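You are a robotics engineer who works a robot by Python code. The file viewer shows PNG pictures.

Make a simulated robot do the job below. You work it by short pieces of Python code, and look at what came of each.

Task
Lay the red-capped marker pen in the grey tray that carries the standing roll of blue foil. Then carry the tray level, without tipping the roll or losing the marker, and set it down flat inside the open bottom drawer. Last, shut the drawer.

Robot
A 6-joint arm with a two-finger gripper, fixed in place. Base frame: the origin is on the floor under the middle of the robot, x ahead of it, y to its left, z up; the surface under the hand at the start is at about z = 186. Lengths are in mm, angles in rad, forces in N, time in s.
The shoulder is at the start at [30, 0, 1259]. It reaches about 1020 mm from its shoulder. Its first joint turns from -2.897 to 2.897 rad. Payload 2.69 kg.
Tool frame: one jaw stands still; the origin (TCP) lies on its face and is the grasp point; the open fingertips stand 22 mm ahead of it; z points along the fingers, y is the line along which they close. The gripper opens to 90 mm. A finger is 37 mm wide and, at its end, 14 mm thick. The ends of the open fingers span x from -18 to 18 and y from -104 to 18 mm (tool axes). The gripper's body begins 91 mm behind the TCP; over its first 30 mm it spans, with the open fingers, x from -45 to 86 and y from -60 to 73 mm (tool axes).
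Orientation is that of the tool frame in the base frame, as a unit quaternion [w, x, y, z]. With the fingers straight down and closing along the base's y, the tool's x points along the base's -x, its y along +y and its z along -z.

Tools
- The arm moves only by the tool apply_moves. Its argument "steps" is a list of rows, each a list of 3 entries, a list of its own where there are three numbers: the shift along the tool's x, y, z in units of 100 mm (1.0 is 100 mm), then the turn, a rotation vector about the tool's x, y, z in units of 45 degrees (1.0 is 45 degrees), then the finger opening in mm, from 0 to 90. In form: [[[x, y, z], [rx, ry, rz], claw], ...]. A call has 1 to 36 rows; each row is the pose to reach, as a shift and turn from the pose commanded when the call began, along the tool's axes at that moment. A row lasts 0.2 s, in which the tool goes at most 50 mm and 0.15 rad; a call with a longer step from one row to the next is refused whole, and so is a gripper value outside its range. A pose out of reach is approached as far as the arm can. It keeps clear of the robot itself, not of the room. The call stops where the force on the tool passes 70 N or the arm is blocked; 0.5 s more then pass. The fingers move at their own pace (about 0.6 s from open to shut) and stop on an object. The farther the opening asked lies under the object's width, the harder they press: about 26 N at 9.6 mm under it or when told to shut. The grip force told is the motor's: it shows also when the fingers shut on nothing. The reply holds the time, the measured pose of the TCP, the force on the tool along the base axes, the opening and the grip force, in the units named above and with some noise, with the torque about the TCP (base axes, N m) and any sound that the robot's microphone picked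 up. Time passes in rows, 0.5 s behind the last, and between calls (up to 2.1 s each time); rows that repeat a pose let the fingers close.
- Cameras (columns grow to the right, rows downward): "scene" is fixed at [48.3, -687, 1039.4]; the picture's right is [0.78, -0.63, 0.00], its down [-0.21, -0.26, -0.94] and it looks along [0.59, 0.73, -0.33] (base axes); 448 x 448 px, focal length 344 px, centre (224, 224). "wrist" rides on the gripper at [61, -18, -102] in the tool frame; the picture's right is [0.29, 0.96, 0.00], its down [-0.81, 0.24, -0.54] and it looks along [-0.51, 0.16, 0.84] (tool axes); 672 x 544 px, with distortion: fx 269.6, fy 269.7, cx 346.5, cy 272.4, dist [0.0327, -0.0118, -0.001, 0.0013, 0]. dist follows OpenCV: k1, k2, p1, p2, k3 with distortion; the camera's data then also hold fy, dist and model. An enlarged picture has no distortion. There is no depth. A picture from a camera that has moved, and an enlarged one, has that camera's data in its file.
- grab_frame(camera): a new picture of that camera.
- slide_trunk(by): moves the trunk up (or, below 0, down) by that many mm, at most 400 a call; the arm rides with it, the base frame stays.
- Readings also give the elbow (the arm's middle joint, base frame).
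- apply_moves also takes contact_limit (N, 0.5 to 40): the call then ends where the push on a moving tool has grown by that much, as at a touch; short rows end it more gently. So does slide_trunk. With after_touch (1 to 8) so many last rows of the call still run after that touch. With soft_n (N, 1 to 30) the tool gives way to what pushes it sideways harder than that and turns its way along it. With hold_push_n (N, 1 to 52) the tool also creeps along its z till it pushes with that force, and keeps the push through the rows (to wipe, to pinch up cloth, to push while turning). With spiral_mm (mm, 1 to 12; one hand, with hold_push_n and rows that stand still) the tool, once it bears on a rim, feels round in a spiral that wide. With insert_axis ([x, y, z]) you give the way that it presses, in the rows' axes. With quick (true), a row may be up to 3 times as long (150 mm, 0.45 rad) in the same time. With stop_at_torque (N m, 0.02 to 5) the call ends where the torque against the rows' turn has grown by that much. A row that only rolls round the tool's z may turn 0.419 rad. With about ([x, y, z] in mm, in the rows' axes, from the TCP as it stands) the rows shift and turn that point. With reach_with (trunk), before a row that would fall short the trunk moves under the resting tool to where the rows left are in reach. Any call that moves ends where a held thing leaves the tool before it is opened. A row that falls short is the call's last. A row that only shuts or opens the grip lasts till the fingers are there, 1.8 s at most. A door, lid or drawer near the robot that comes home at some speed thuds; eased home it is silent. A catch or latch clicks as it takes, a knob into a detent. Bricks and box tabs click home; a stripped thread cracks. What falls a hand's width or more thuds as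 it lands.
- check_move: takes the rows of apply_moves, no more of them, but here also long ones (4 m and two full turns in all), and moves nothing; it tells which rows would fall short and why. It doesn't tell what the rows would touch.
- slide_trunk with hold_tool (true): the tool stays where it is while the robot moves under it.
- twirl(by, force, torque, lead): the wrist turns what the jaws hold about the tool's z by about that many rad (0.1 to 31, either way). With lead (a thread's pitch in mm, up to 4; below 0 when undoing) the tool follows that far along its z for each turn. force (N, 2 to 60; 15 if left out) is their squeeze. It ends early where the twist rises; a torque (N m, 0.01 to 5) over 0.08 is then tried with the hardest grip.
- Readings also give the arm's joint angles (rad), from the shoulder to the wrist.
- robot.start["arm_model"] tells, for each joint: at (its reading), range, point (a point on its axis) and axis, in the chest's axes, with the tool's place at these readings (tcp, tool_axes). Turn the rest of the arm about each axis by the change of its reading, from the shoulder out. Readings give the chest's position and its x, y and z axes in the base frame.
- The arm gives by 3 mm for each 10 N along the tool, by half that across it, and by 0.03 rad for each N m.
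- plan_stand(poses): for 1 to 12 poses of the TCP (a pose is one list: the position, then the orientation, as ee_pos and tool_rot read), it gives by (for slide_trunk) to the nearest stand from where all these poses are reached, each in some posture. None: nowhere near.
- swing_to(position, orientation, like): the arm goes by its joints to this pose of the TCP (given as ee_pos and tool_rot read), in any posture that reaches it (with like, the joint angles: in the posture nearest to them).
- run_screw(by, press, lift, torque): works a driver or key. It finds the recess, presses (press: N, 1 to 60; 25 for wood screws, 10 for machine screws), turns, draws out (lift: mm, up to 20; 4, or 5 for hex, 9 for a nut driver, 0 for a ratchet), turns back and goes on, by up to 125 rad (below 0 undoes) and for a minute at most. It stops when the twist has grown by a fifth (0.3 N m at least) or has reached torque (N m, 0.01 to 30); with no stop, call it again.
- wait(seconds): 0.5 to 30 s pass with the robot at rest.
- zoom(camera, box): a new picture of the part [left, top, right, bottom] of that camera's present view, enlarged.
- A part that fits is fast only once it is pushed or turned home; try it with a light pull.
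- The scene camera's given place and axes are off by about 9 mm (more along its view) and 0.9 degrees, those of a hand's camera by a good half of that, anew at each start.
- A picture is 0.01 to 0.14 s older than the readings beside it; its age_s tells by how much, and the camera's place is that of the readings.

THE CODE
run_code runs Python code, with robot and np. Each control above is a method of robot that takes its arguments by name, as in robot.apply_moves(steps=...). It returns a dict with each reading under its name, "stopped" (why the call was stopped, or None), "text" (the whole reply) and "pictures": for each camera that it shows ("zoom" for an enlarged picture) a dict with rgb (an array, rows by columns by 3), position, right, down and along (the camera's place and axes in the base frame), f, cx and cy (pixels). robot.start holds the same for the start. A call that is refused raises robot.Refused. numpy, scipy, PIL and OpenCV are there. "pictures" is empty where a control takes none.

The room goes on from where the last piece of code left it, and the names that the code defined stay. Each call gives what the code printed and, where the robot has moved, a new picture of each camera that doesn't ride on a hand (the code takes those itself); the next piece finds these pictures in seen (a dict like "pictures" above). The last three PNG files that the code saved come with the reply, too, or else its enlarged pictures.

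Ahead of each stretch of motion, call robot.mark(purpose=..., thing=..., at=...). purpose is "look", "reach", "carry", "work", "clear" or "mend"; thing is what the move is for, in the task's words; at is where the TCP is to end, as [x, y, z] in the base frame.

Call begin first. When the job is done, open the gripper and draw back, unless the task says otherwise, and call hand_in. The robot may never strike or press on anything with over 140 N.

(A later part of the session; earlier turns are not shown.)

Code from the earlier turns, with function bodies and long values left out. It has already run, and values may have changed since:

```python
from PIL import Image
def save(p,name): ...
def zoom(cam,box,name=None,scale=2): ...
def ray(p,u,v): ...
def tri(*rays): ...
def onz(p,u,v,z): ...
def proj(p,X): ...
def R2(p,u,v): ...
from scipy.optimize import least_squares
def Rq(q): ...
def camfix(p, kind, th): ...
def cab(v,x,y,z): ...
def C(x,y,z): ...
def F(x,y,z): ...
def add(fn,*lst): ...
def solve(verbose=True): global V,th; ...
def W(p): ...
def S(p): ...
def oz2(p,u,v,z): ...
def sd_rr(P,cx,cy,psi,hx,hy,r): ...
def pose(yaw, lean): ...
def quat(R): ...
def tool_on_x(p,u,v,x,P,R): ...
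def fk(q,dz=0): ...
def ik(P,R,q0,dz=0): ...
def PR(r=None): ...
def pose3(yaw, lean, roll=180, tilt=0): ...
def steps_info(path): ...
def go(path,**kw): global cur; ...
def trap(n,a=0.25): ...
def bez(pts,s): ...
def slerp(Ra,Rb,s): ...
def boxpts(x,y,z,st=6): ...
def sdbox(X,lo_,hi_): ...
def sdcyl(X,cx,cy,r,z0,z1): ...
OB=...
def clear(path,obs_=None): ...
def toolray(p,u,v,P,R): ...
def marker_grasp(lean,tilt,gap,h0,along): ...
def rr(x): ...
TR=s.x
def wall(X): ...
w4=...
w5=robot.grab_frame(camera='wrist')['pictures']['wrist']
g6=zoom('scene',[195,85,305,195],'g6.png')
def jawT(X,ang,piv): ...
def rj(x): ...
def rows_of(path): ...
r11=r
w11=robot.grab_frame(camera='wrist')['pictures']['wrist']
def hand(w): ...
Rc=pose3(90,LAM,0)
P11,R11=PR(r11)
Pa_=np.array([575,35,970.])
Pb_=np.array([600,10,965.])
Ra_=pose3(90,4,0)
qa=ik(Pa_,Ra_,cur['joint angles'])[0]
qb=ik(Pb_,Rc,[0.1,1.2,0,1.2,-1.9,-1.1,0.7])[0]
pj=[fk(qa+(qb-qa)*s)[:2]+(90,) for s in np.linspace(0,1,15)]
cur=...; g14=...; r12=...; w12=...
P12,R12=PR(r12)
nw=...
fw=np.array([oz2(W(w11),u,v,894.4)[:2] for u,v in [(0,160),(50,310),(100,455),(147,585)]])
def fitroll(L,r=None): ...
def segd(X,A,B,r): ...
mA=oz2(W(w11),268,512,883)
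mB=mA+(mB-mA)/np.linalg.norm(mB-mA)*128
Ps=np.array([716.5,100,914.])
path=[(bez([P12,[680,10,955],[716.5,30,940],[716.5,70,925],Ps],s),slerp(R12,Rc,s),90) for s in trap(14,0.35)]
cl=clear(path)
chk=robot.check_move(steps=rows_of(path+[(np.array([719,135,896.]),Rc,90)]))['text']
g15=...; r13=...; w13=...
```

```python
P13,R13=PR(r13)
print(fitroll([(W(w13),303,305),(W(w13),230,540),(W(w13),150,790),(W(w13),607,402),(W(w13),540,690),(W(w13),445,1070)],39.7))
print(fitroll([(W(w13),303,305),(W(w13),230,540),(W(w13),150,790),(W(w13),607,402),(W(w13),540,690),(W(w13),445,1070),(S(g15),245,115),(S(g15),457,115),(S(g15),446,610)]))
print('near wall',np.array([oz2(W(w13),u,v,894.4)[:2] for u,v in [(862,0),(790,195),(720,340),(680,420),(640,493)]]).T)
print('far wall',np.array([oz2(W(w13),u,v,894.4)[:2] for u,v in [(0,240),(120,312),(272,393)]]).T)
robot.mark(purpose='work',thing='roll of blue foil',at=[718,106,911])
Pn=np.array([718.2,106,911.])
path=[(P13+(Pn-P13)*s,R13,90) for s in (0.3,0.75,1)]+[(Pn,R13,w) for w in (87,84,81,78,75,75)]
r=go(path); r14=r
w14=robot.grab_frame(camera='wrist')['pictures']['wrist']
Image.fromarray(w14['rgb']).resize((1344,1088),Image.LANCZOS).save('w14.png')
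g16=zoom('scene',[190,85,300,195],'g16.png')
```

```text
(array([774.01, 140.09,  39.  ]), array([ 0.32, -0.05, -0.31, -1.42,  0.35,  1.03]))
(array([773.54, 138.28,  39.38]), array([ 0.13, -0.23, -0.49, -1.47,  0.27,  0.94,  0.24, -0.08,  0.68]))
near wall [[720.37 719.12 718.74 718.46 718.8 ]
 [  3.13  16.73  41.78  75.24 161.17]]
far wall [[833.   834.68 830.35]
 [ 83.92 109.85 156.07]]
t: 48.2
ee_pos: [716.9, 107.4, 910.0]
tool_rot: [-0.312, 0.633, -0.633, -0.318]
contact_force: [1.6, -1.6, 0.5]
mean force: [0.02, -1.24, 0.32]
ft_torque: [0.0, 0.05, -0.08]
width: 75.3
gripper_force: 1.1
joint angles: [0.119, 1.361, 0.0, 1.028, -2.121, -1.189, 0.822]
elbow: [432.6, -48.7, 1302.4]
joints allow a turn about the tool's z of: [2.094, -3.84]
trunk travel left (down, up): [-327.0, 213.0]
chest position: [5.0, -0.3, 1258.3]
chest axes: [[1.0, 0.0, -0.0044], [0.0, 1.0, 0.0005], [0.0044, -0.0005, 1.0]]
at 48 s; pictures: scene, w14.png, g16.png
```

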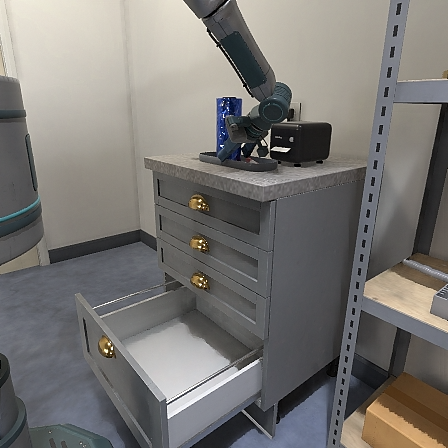

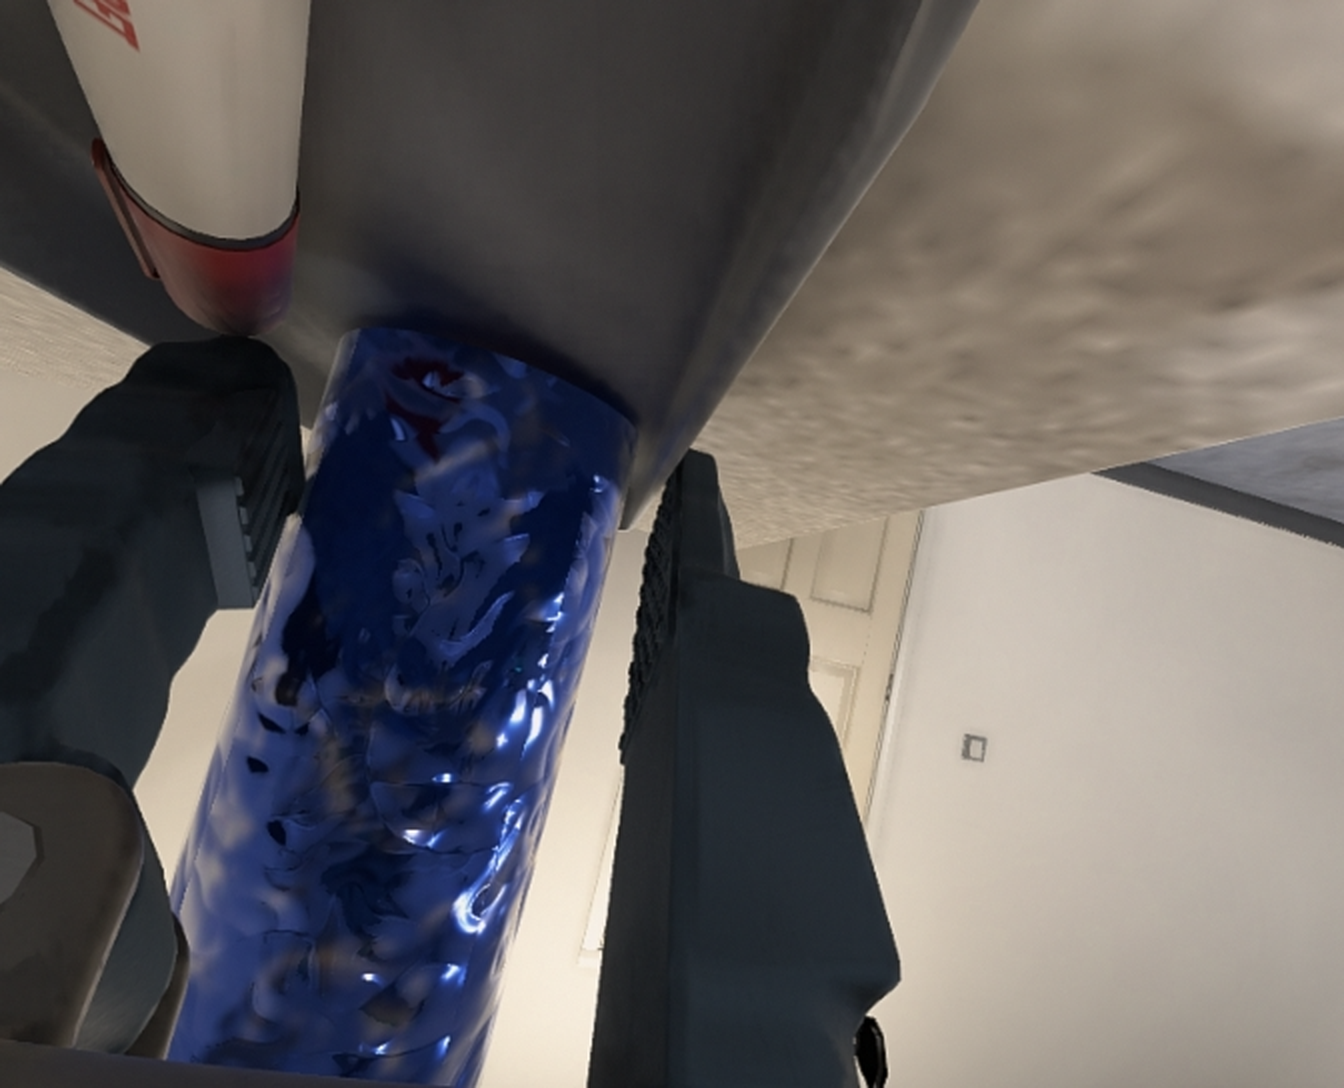

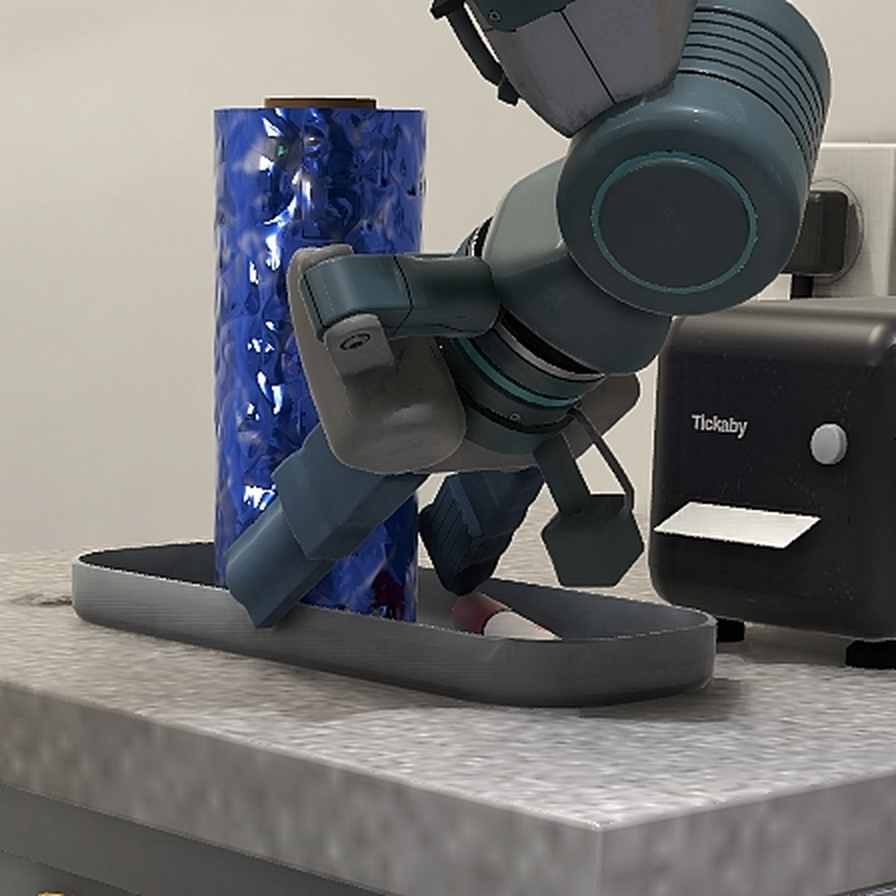

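```python
P14,R14=PR(r14)
print(fitroll([(W(w14),342,337),(W(w14),255,620),(W(w14),175,885),(W(w14),637,425),(W(w14),560,750),(W(w14),478,1080),(S(g16),215,115),(S(g16),427,115),(S(g16),417,610)],39.5))
print('near wall',np.array([oz2(W(w14),u,v,894.4)[:2] for u,v in [(980,0),(905,140),(815,268),(735,380),(695,440)]]).T)
m14=zoom('wrist',[240,150,400,310],'m14.png')
im=Image.open('m14.png'); Image.fromarray((255*(np.array(im)/255.)**0.6).astype(np.uint8)).save('m14.png')
```

```text
(array([764.57, 145.84,  39.  ]), array([-0.34, -0.69, -1.48, -1.02,  0.  ,  0.07, -0.43,  0.38,  0.9 ]))
near wall [[717.38 716.53 716.55 716.71 716.46]
 [  5.49  12.33  24.38  47.7   75.17]]
at 48 s; pictures: m14.png
```

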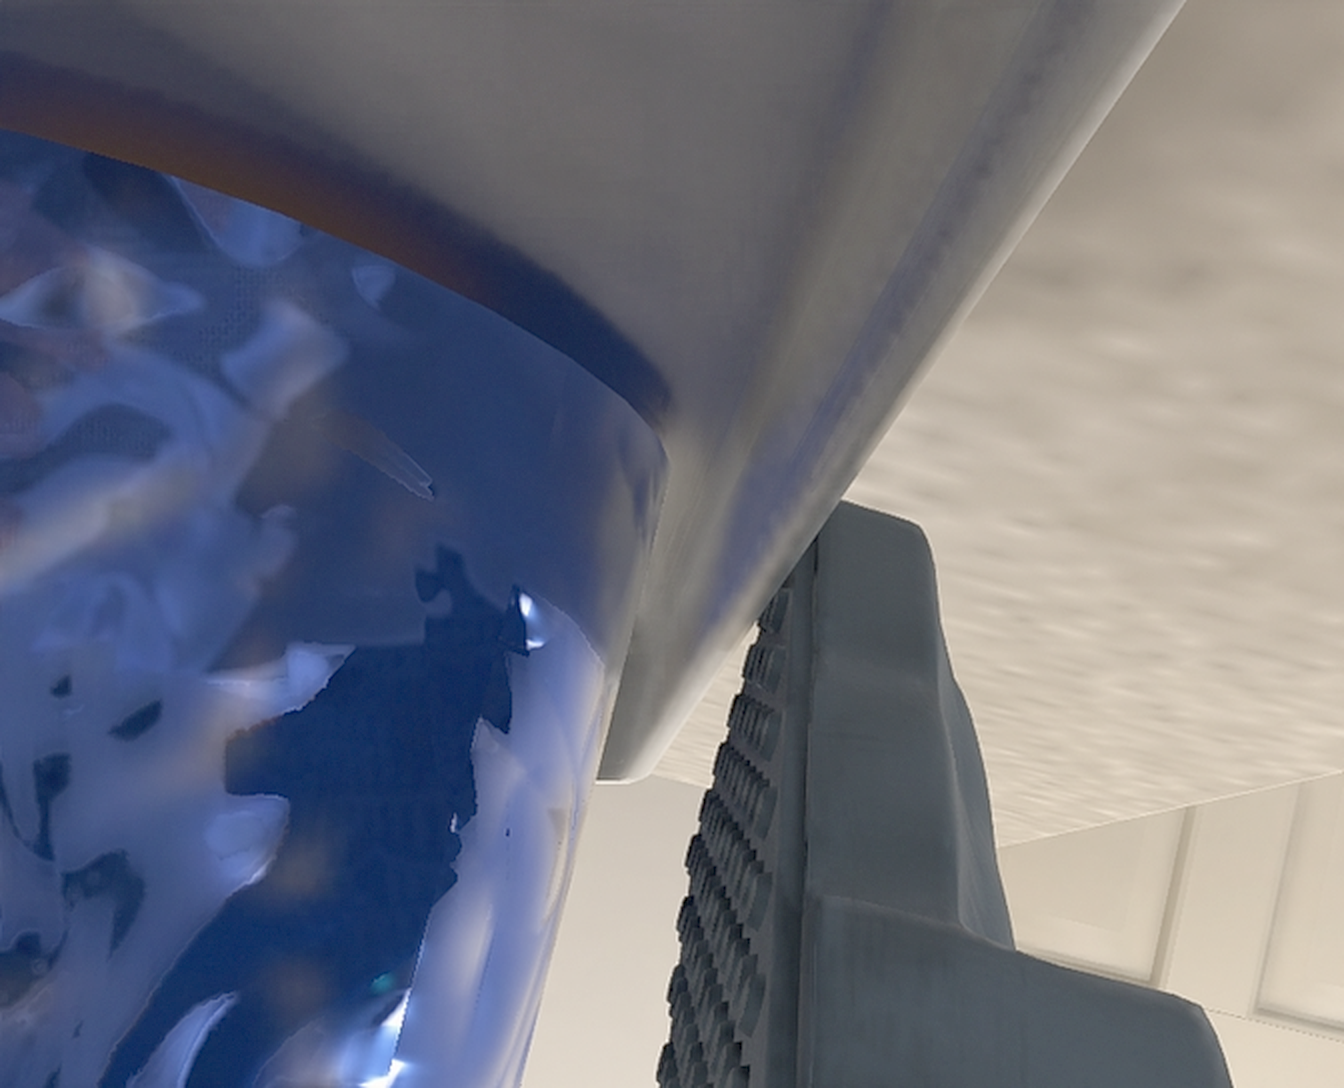

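```python
OB['roll']=lambda X:sdcyl(X,764.4,146,39.5,870,1073)
print('model gap now',clear([(P14,R14,75.3)])['roll'])
r=go([(P14,R14,w) for w in (72,68.8,68.8)]); r15=r
w15=robot.grab_frame(camera='wrist')['pictures']['wrist']
Image.fromarray(w15['rgb']).resize((1344,1088),Image.LANCZOS).save('w15.png')
g17=zoom('scene',[190,85,300,195],'g17.png')
```

```text
model gap now (-2.2, 'mov', 0)
t: 49.5
ee_pos: [716.8, 106.9, 910.3]
tool_rot: [0.317, -0.632, 0.632, 0.318]
contact_force: [0.0, -2.1, 1.2]
mean force: [0.28, -0.98, 0.2]
ft_torque: [0.01, 0.03, -0.08]
width: 68.9
gripper_force: 0.7
joint angles: [0.122, 1.361, 0.0, 1.033, -2.11, -1.189, 0.812]
elbow: [432.9, -49.9, 1302.8]
joints allow a turn about the tool's z of: [2.094, -3.84]
trunk travel left (down, up): [-327.0, 213.0]
chest position: [4.9, -0.3, 1258.4]
chest axes: [[1.0, 0.0, -0.0043], [0.0, 1.0, 0.0005], [0.0043, -0.0005, 1.0]]
at 50 s; pictures: scene, w15.png, g17.png
```

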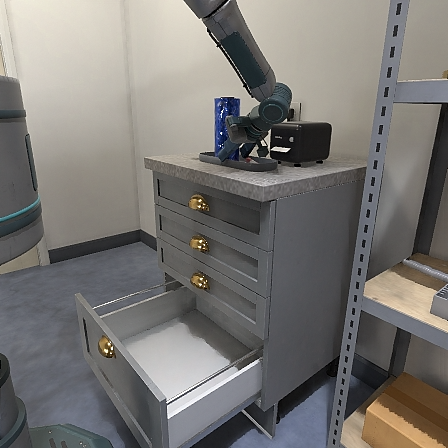

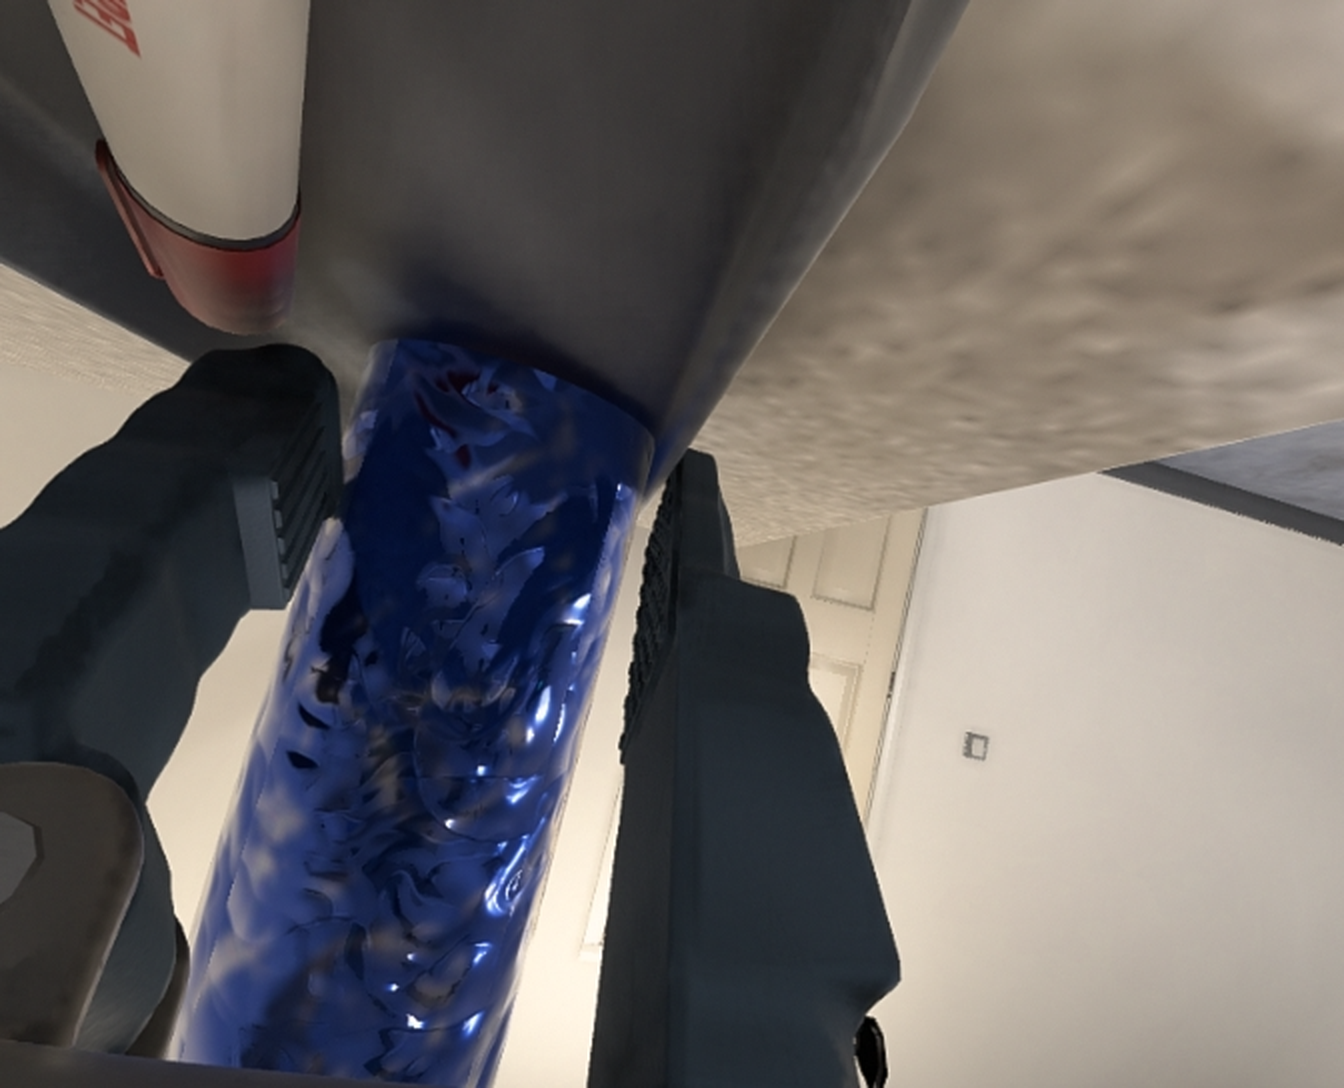

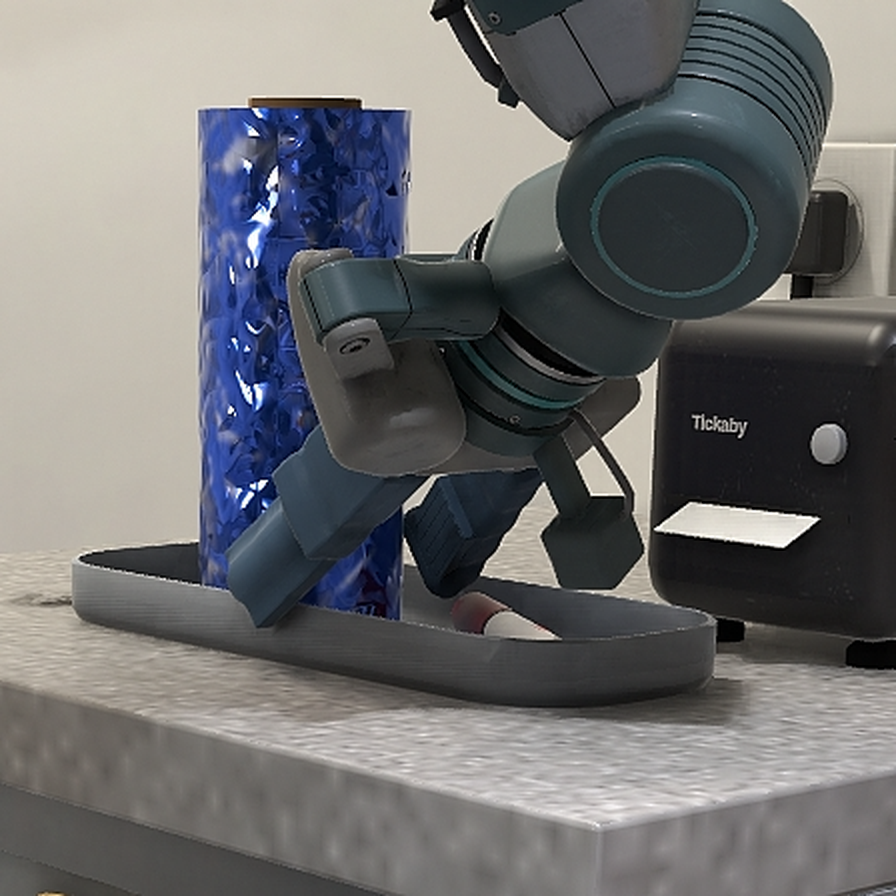

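```python
P15,R15=PR(r15)
rc,rf=fitroll([(W(w15),372,347),(W(w15),283,635),(W(w15),190,920),(W(w15),654,440),(W(w15),577,750),(W(w15),495,1080),(S(g17),198,115),(S(g17),411,115),(S(g17),402,610)],39.5); print(rc,rf)
print('near wall',np.array([oz2(W(w15),u,v,894.4)[:2] for u,v in [(970,0),(903,132),(813,268),(733,380),(693,440)]]).T)
OB['roll']=lambda X:sdcyl(X,rc[0],rc[1],39.5,870,1073)
TR[0]=771.9; mA=mA+[-2.3,0,0]; mB=mB+[-2.3,0,0]
print('model gap now',clear([(P15,R15,68.9)])['roll'])
for y in (128,131,134,137):
    for w in (90,86,82,78):
        cl=clear([(np.array([716.2,y,895.8]),Rc,w)]); X=np.array([716.2,y,895.8])+hand(w)['mov']@Rc.T; Xc=np.array([716.2,y,895.8])+hand(w)['cam']@Rc.T
        print(y,w,cl['roll'],cl['marker'],'mov-wall',round(wall(X).min(),1),'mov low',round(X[:,2].min(),1),'cam-wall',round(wall(Xc).min(),1))
```

```text
[760.07 148.94  39.  ] [-0.16 -0.13  0.5   0.   -0.01  0.05  0.44 -0.15  0.43]
near wall [[718.45 717.64 717.45 717.68 717.53]
 [  3.2    9.18  21.04  43.46  70.27]]
model gap now (-2.5, 'mov', 0)
128 90 (4.4, 'fix', 0) (0.9, 'mov', 0) mov-wall -0.5 mov low 878.4 cam-wall 5.1
128 86 (2.5, 'mov', 0) (2.9, 'mov', 0) mov-wall 3.1 mov low 877.2 cam-wall 5.1
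128 82 (-0.7, 'mov', 0) (2.4, 'mov', 0) mov-wall 6.8 mov low 876.2 cam-wall 5.1
128 78 (-4.2, 'mov', 0) (0.6, 'mov', 0) mov-wall 10.6 mov low 875.2 cam-wall 5.1
131 90 (3.9, 'mov', 0) (3.0, 'mov', 0) mov-wall -0.6 mov low 878.4 cam-wall 5.9
131 86 (0.9, 'mov', 0) (5.0, 'mov', 0) mov-wall 3.1 mov low 877.2 cam-wall 5.9
131 82 (-2.2, 'mov', 0) (3.4, 'mov', 0) mov-wall 6.8 mov low 876.2 cam-wall 5.9
131 78 (-5.6, 'mov', 0) (2.1, 'mov', 0) mov-wall 10.6 mov low 875.2 cam-wall 5.9
134 90 (2.2, 'mov', 0) (5.2, 'mov', 0) mov-wall -0.6 mov low 878.4 cam-wall 6.8
134 86 (-0.7, 'mov', 0) (6.3, 'mov', 0) mov-wall 3.1 mov low 877.2 cam-wall 6.8
134 82 (-3.8, 'mov', 0) (4.7, 'mov', 0) mov-wall 6.8 mov low 876.2 cam-wall 6.8
134 78 (-6.9, 'mov', 0) (3.7, 'mov', 0) mov-wall 10.6 mov low 875.2 cam-wall 6.8
137 90 (0.4, 'mov', 0) (7.3, 'mov', 0) mov-wall -0.6 mov low 878.4 cam-wall 6.8
137 86 (-2.4, 'mov', 0) (7.2, 'mov', 0) mov-wall 3.0 mov low 877.2 cam-wall 6.8
137 82 (-5.3, 'mov', 0) (5.9, 'mov', 0) mov-wall 6.8 mov low 876.2 cam-wall 6.8
137 78 (-8.3, 'mov', 0) (5.3, 'mov', 0) mov-wall 10.6 mov low 875.2 cam-wall 6.8
at 50 s; pictures: none, as the robot has not moved
```

```python
robot.mark(purpose='reach',thing='grey tray',at=[716,131,896])
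Pd=np.array([716.0,131.3,895.8])
path=[(P15+[-0.6,0,0],R15,87.5)]+[(bez([P15+[-0.8,0,0],[716,127,909],[716,131,906],Pd],s),R15,87.5) for s in trap(9,0.3)]
r=go(path,contact_limit=3.5); r16=r
w16=robot.grab_frame(camera='wrist')['pictures']['wrist']
def gam(p,name,g_=0.65):
    im=Image.fromarray((255*(p['rgb']/255.)**g_).astype(np.uint8)); im.resize((im.width*2,im.height*2),Image.LANCZOS).save(name)
gam(w16,'w16.png')
g18=zoom('scene',[190,85,300,195],'g18.png')
```

```text
t: 52.8
ee_pos: [716.9, 130.4, 897.1]
tool_rot: [-0.312, 0.634, -0.632, -0.319]
contact_force: [0.6, -1.3, 0.4]
ft_torque: [0.01, 0.01, -0.01]
width: 86.8
gripper_force: 0.0
joint angles: [0.086, 1.389, 0.0, 1.012, -2.1, -1.168, 0.822]
elbow: [434.9, -35.9, 1294.9]
joints allow a turn about the tool's z of: [2.094, -3.84]
trunk travel left (down, up): [-327.0, 213.0]
chest position: [5.0, 0.0, 1258.4]
chest axes: [[1.0, 0.0, -0.0043], [0.0, 1.0, 0.0003], [0.0043, -0.0003, 1.0]]
at 53 s; pictures: scene, w16.png, g18.png
```

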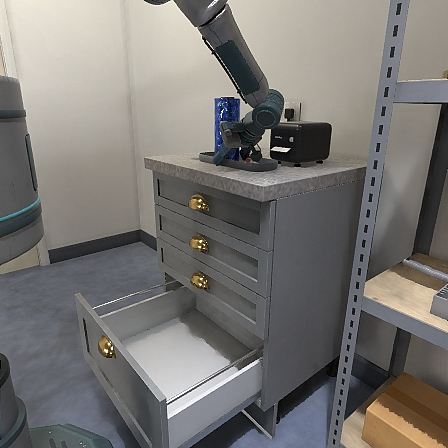

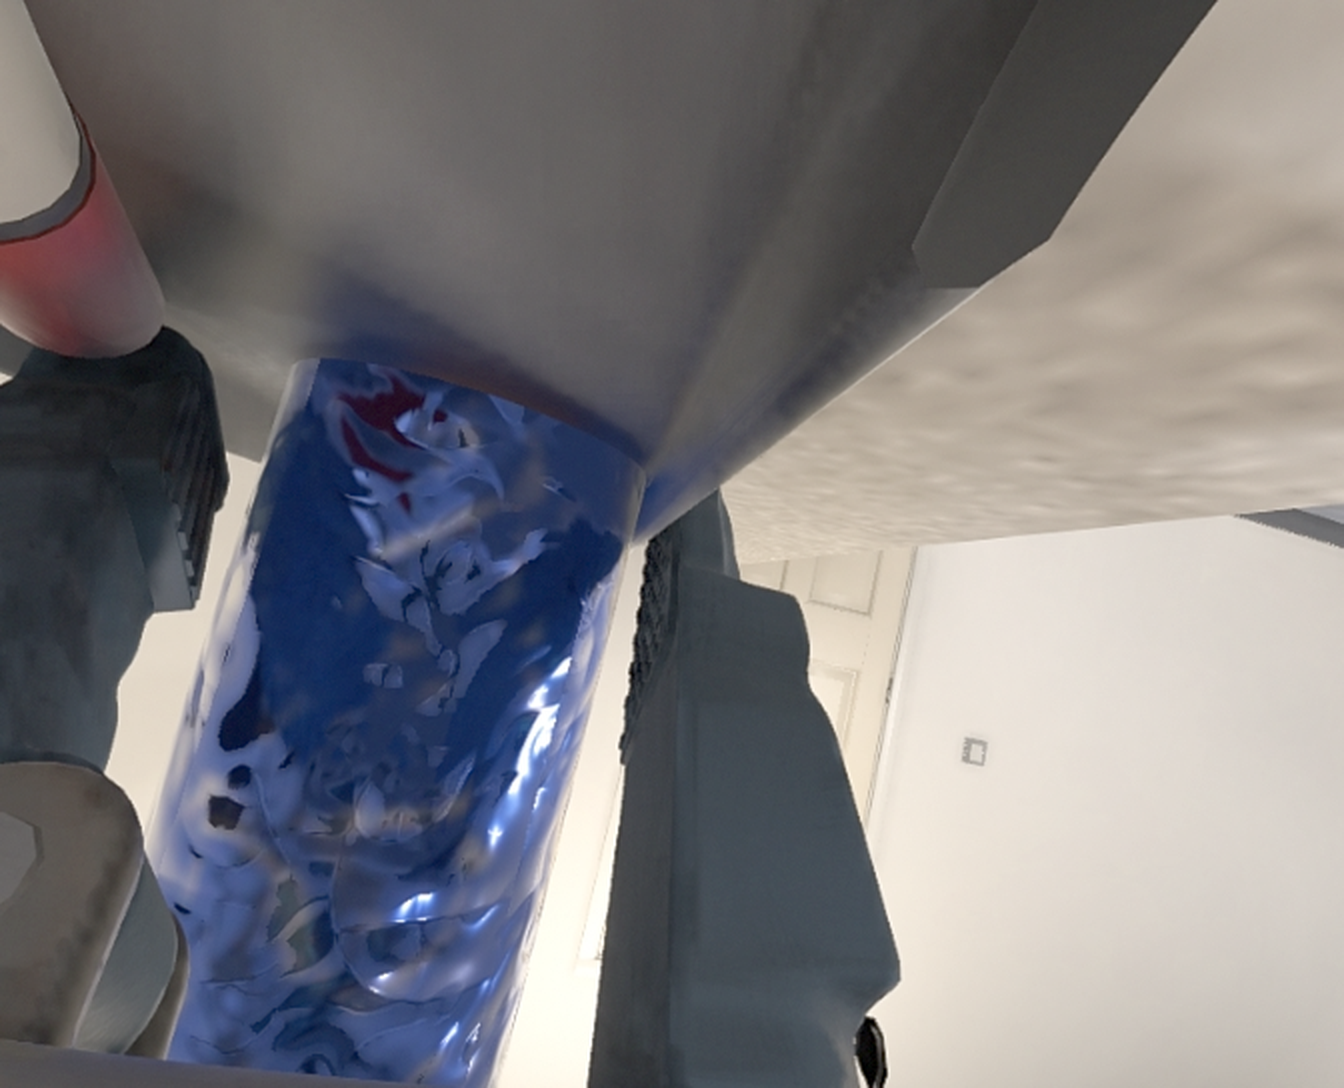

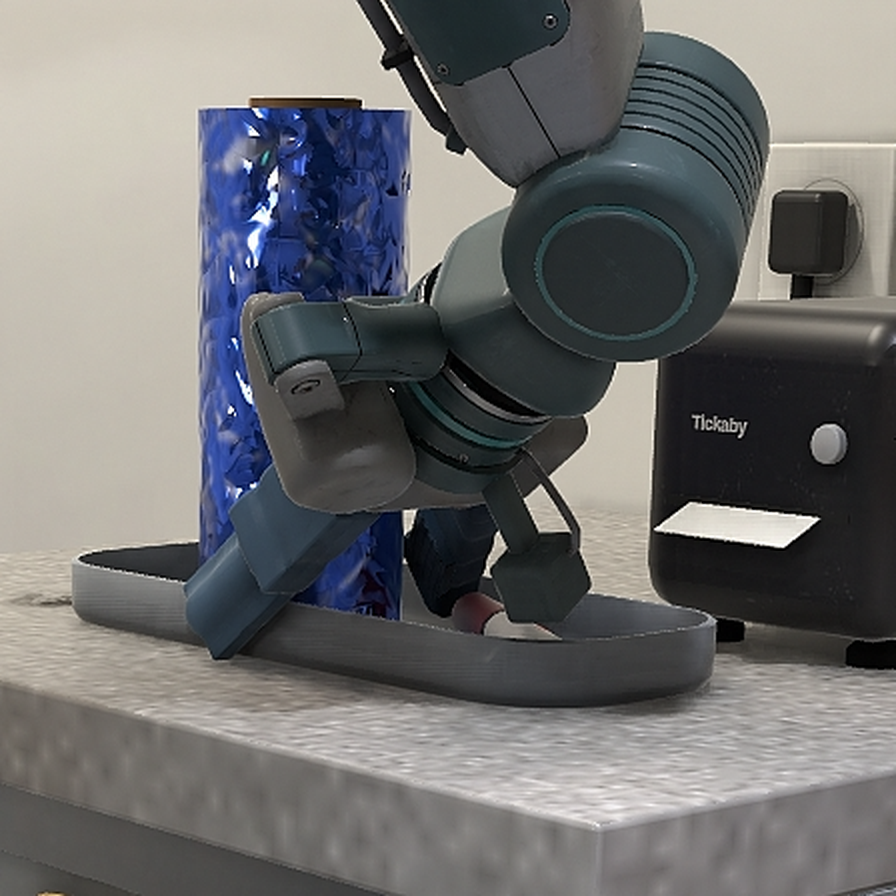

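```python
P16,R16=PR(r16)
Pe=P16+[0,2.5,-1.0]
r=go([(Pe,R16,87.5)]+[(Pe,R16,w) for w in (83.5,80,76.5,73,73,73)]); r17=r
w17=robot.grab_frame(camera='wrist')['pictures']['wrist']; gam(w17,'w17.png')
g19=zoom('scene',[190,85,300,195],'g19.png')
```

```text
t: 59.5
ee_pos: [718.0, 133.0, 895.7]
tool_rot: [0.313, -0.631, 0.634, 0.319]
contact_force: [0.5, 0.9, 2.4]
mean force: [0.91, -1.44, 1.57]
ft_torque: [0.04, 0.05, 0.0]
width: 77.4
gripper_force: 12.0
joint angles: [0.082, 1.388, 0.0, 1.023, -2.089, -1.157, 0.822]
elbow: [435.1, -32.5, 1294.4]
joints allow a turn about the tool's z of: [2.094, -3.84]
trunk travel left (down, up): [-327.0, 213.0]
chest position: [4.9, 0.0, 1258.4]
chest axes: [[1.0, 0.0, -0.0043], [0.0, 1.0, 0.0003], [0.0043, -0.0003, 1.0]]
at 60 s; pictures: scene, w17.png, g19.png
```

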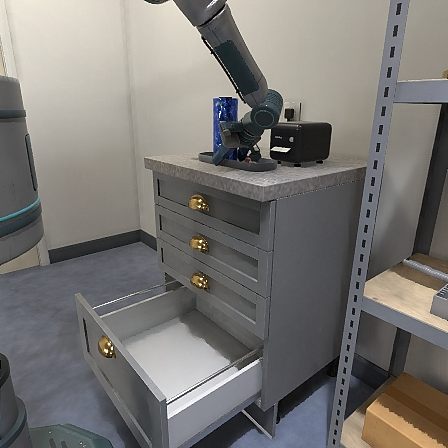

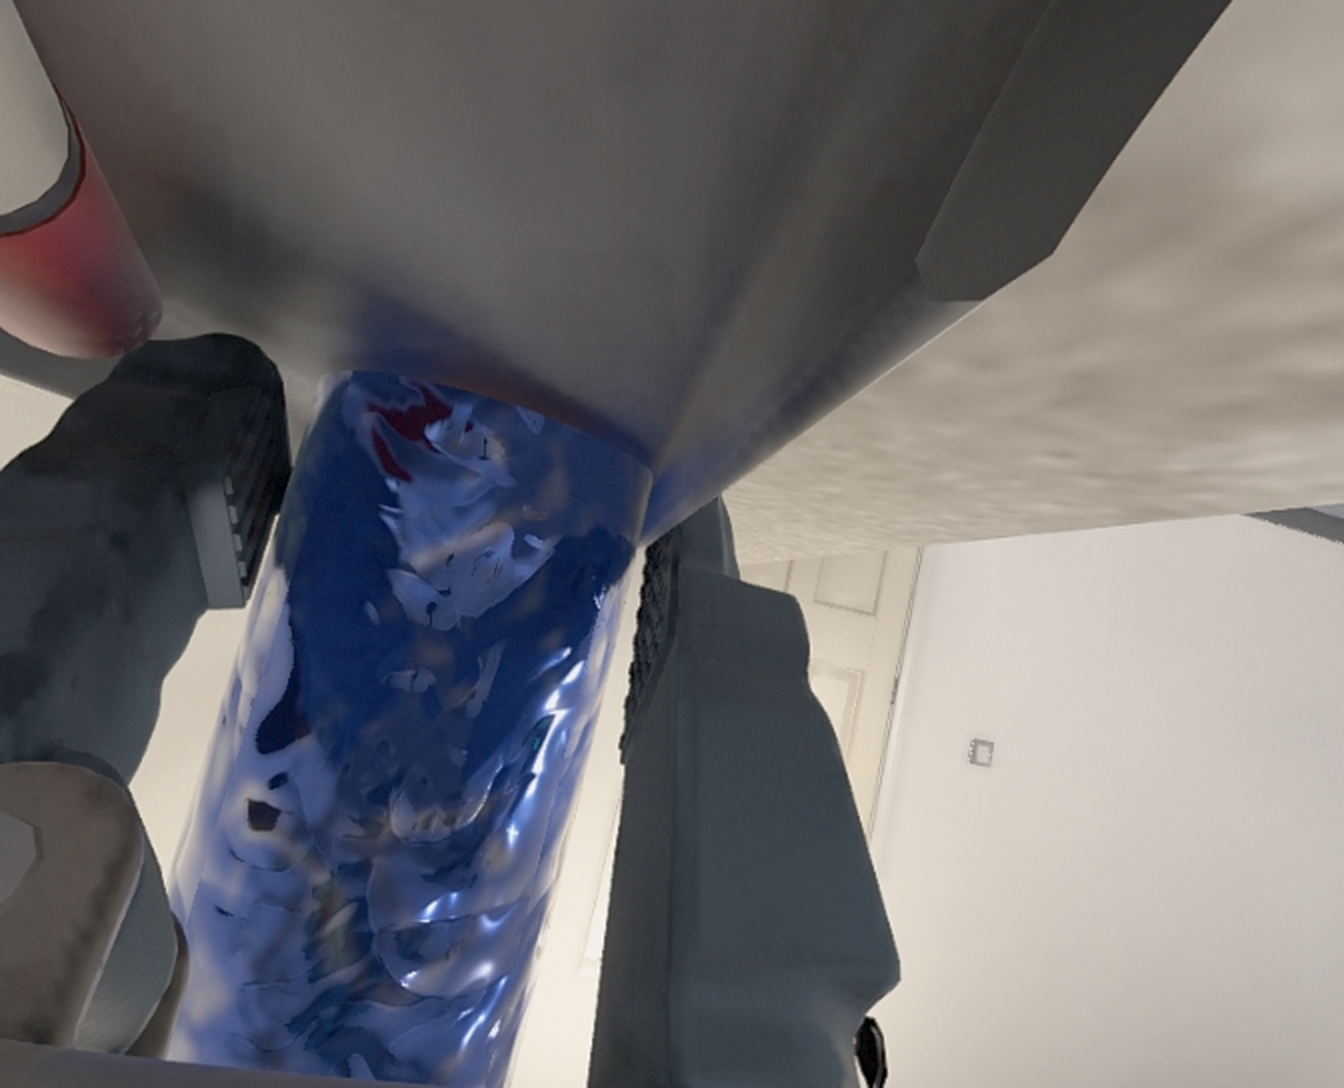

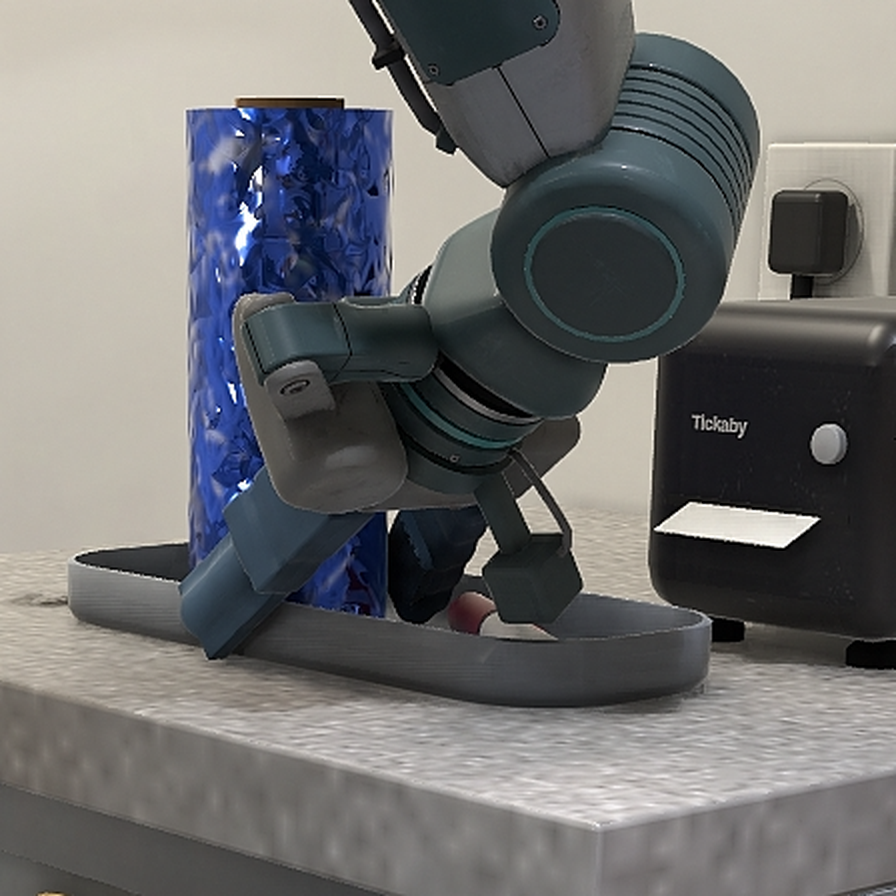

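```python
P17,R17=PR(r17)
print('before',fitroll([(W(w16),295,367),(W(w16),225,590),(W(w16),148,835),(W(w16),646,470),(W(w16),570,780),(W(w16),497,1080),(S(g18),198,115),(S(g18),411,115),(S(g18),402,610)],39.5),P16)
rc,rf=fitroll([(W(w17),324,378),(W(w17),248,615),(W(w17),168,880),(W(w17),653,477),(W(w17),577,790),(W(w17),508,1080),(S(g19),186,115),(S(g19),393,115),(S(g19),386,610)],39.5); print(rc,rf,P17)
m17=zoom('wrist',[80,140,400,400]); gam(m17,'m17.png',0.55)
g20=zoom('scene',[195,125,255,180]); gam(g20,'g20.png',0.8)
```

```text
before (array([760.61, 150.25,  39.  ]), array([-0.32, -0.48, -0.78, -0.03, -0.24, -0.25,  0.06,  0.33,  0.91])) [716.9 130.4 897.1]
[757.78 156.35  39.  ] [-0.96 -0.59 -1.1  -0.06 -0.39 -0.32 -1.44 -0.2   0.78] [718.  133.  895.7]
at 60 s; pictures: m17.png, g20.png
```

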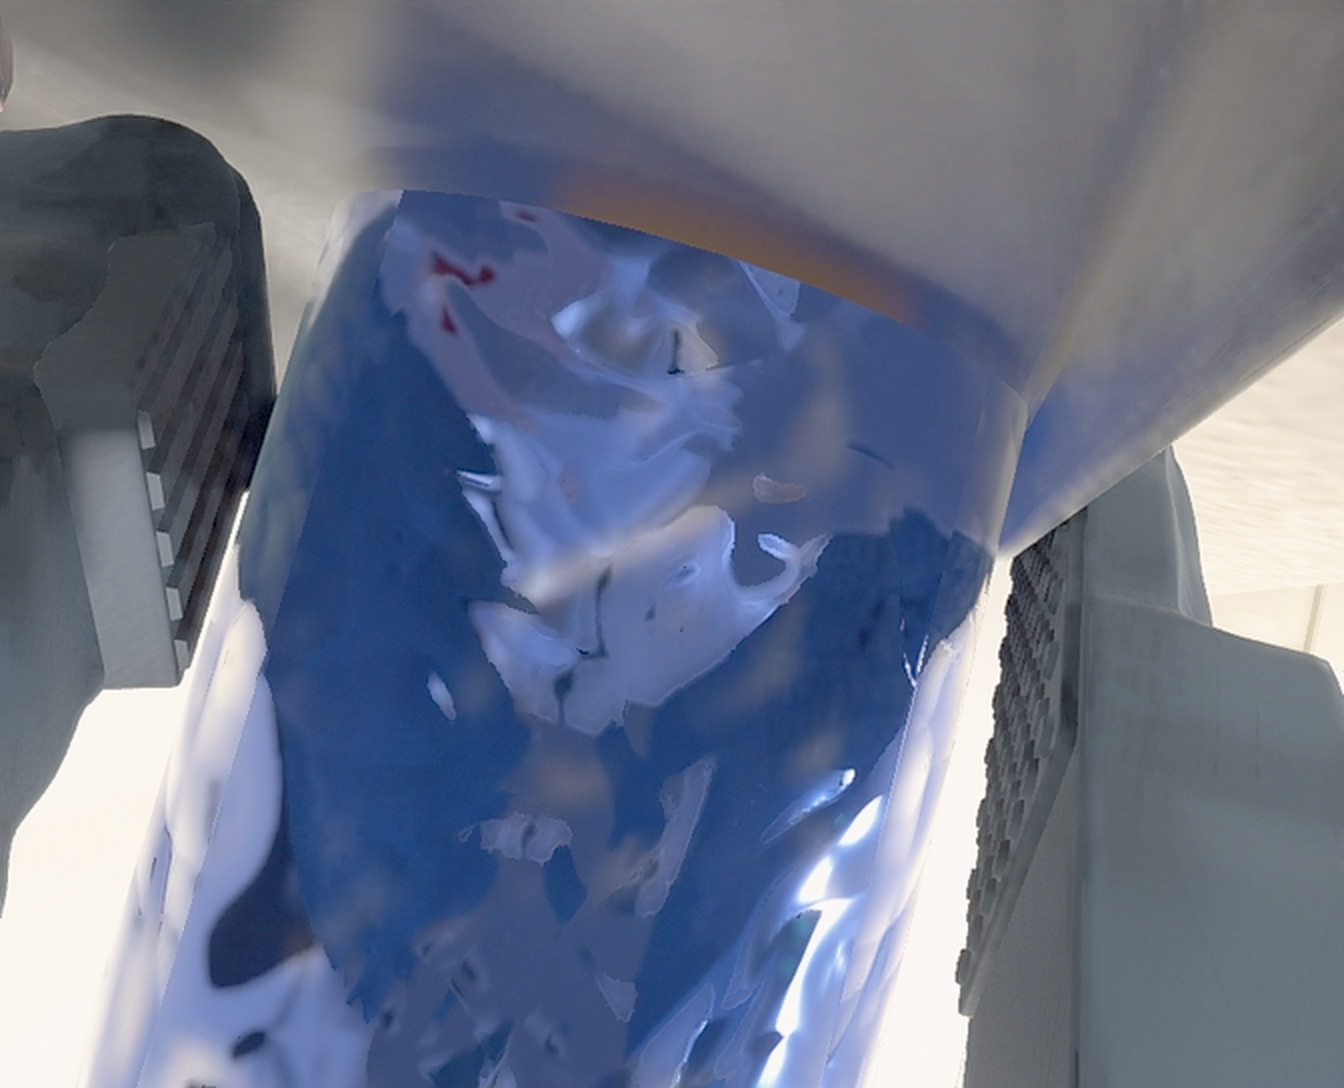

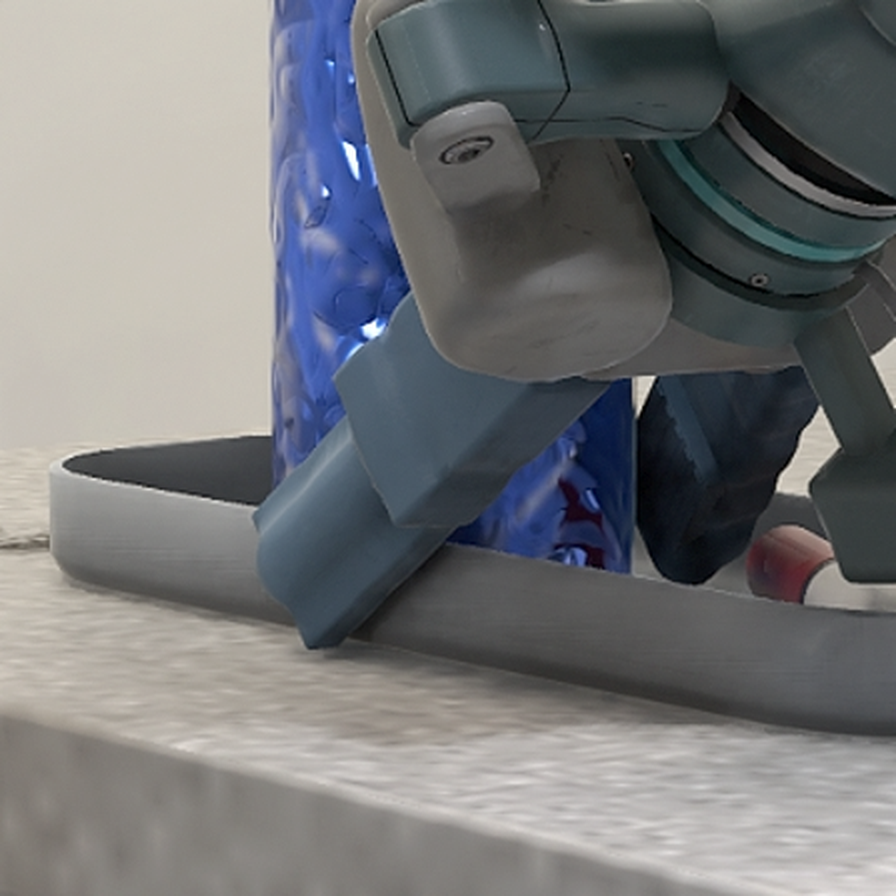

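```python
r=go([(P17,R17,66),(P17,R17,66)]); r18=r
w18=robot.grab_frame(camera='wrist')['pictures']['wrist']; gam(w18,'w18.png')
g21=zoom('scene',[190,85,300,195],'g21.png')
```

```text
t: 64.9
ee_pos: [718.0, 132.6, 895.7]
tool_rot: [-0.313, 0.633, -0.632, -0.319]
contact_force: [0.3, 0.9, 2.9]
mean force: [0.36, 0.9, 2.39]
ft_torque: [0.17, 0.09, -0.07]
width: 73.1
gripper_force: 18.5
joint angles: [0.084, 1.391, 0.0, 1.016, -2.091, -1.164, 0.819]
elbow: [432.8, -33.6, 1290.8]
joints allow a turn about the tool's z of: [2.094, -3.84]
trunk travel left (down, up): [-327.0, 213.0]
chest position: [4.7, 0.1, 1258.4]
chest axes: [[1.0, 0.0, -0.0041], [0.0, 1.0, 0.0001], [0.0041, -0.0001, 1.0]]
at 66 s; pictures: scene, w18.png, g21.png
```

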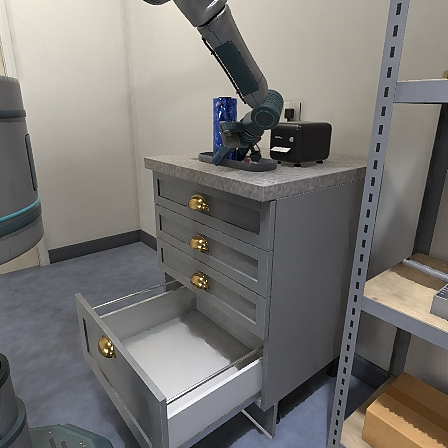

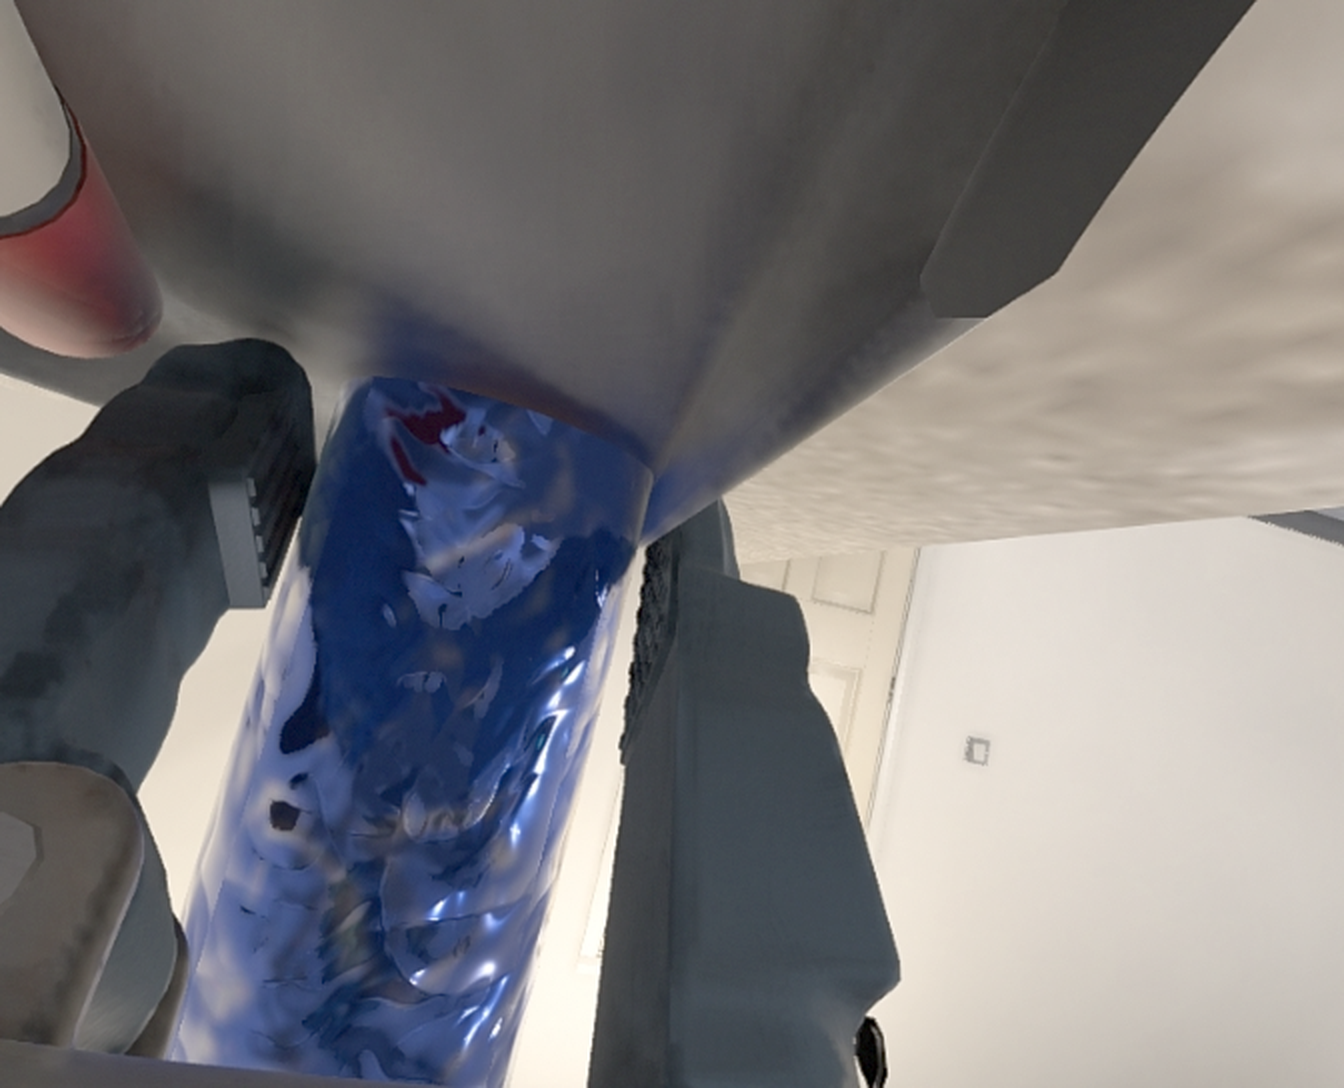

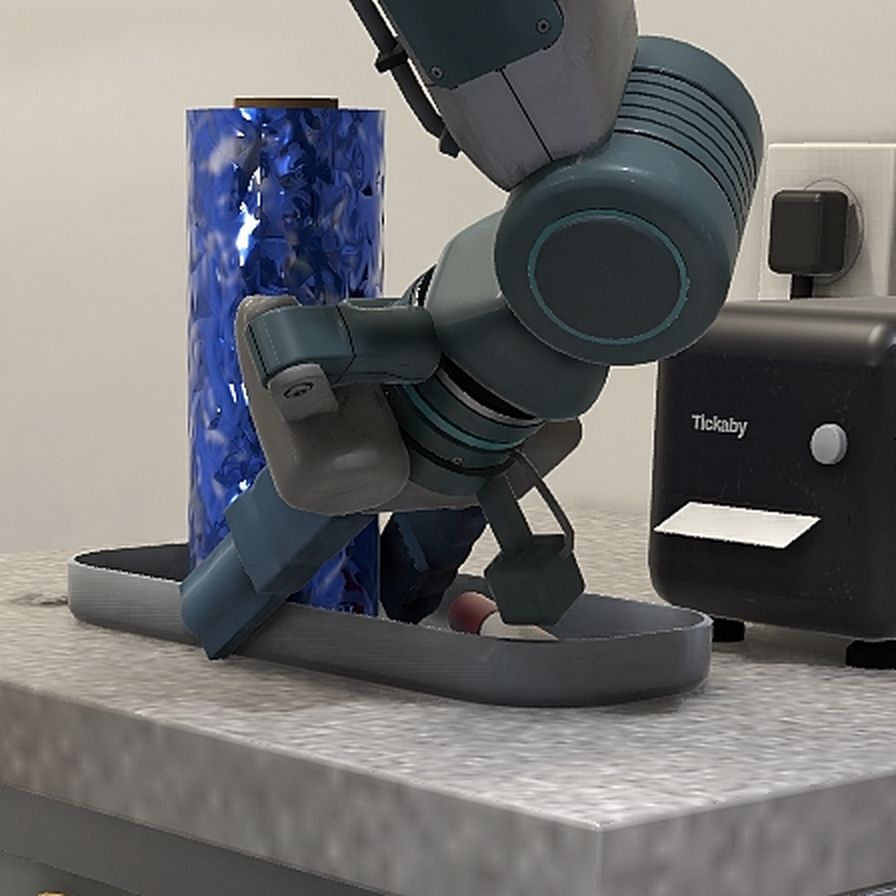

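```python
P18,R18=PR(r18)
robot.mark(purpose='carry',thing='grey tray',at=[478,200,214])
path=[(P18+np.array([0,0,13])*s,R18,66) for s in trap(6,0.5)]
r=go(path); r19=r
w19=robot.grab_frame(camera='wrist')['pictures']['wrist']; gam(w19,'w19.png')
g22=zoom('scene',[190,85,300,195],'g22.png')
```

```text
t: 67.1
ee_pos: [716.4, 134.3, 906.1]
tool_rot: [-0.307, 0.634, -0.633, -0.321]
contact_force: [0.0, 0.2, -10.2]
ft_torque: [-0.16, 0.4, -0.01]
width: 73.1
gripper_force: 18.3
joint angles: [0.08, 1.365, 0.0, 1.037, -2.101, -1.166, 0.834]
elbow: [436.1, -30.0, 1301.1]
joints allow a turn about the tool's z of: [2.094, -3.84]
trunk travel left (down, up): [-327.0, 213.0]
chest position: [6.7, -0.6, 1256.4]
chest axes: [[1.0, 0.0, -0.0053], [0.0, 1.0, 0.0], [0.0053, 0.0, 1.0]]
at 68 s; pictures: scene, w19.png, g22.png
```

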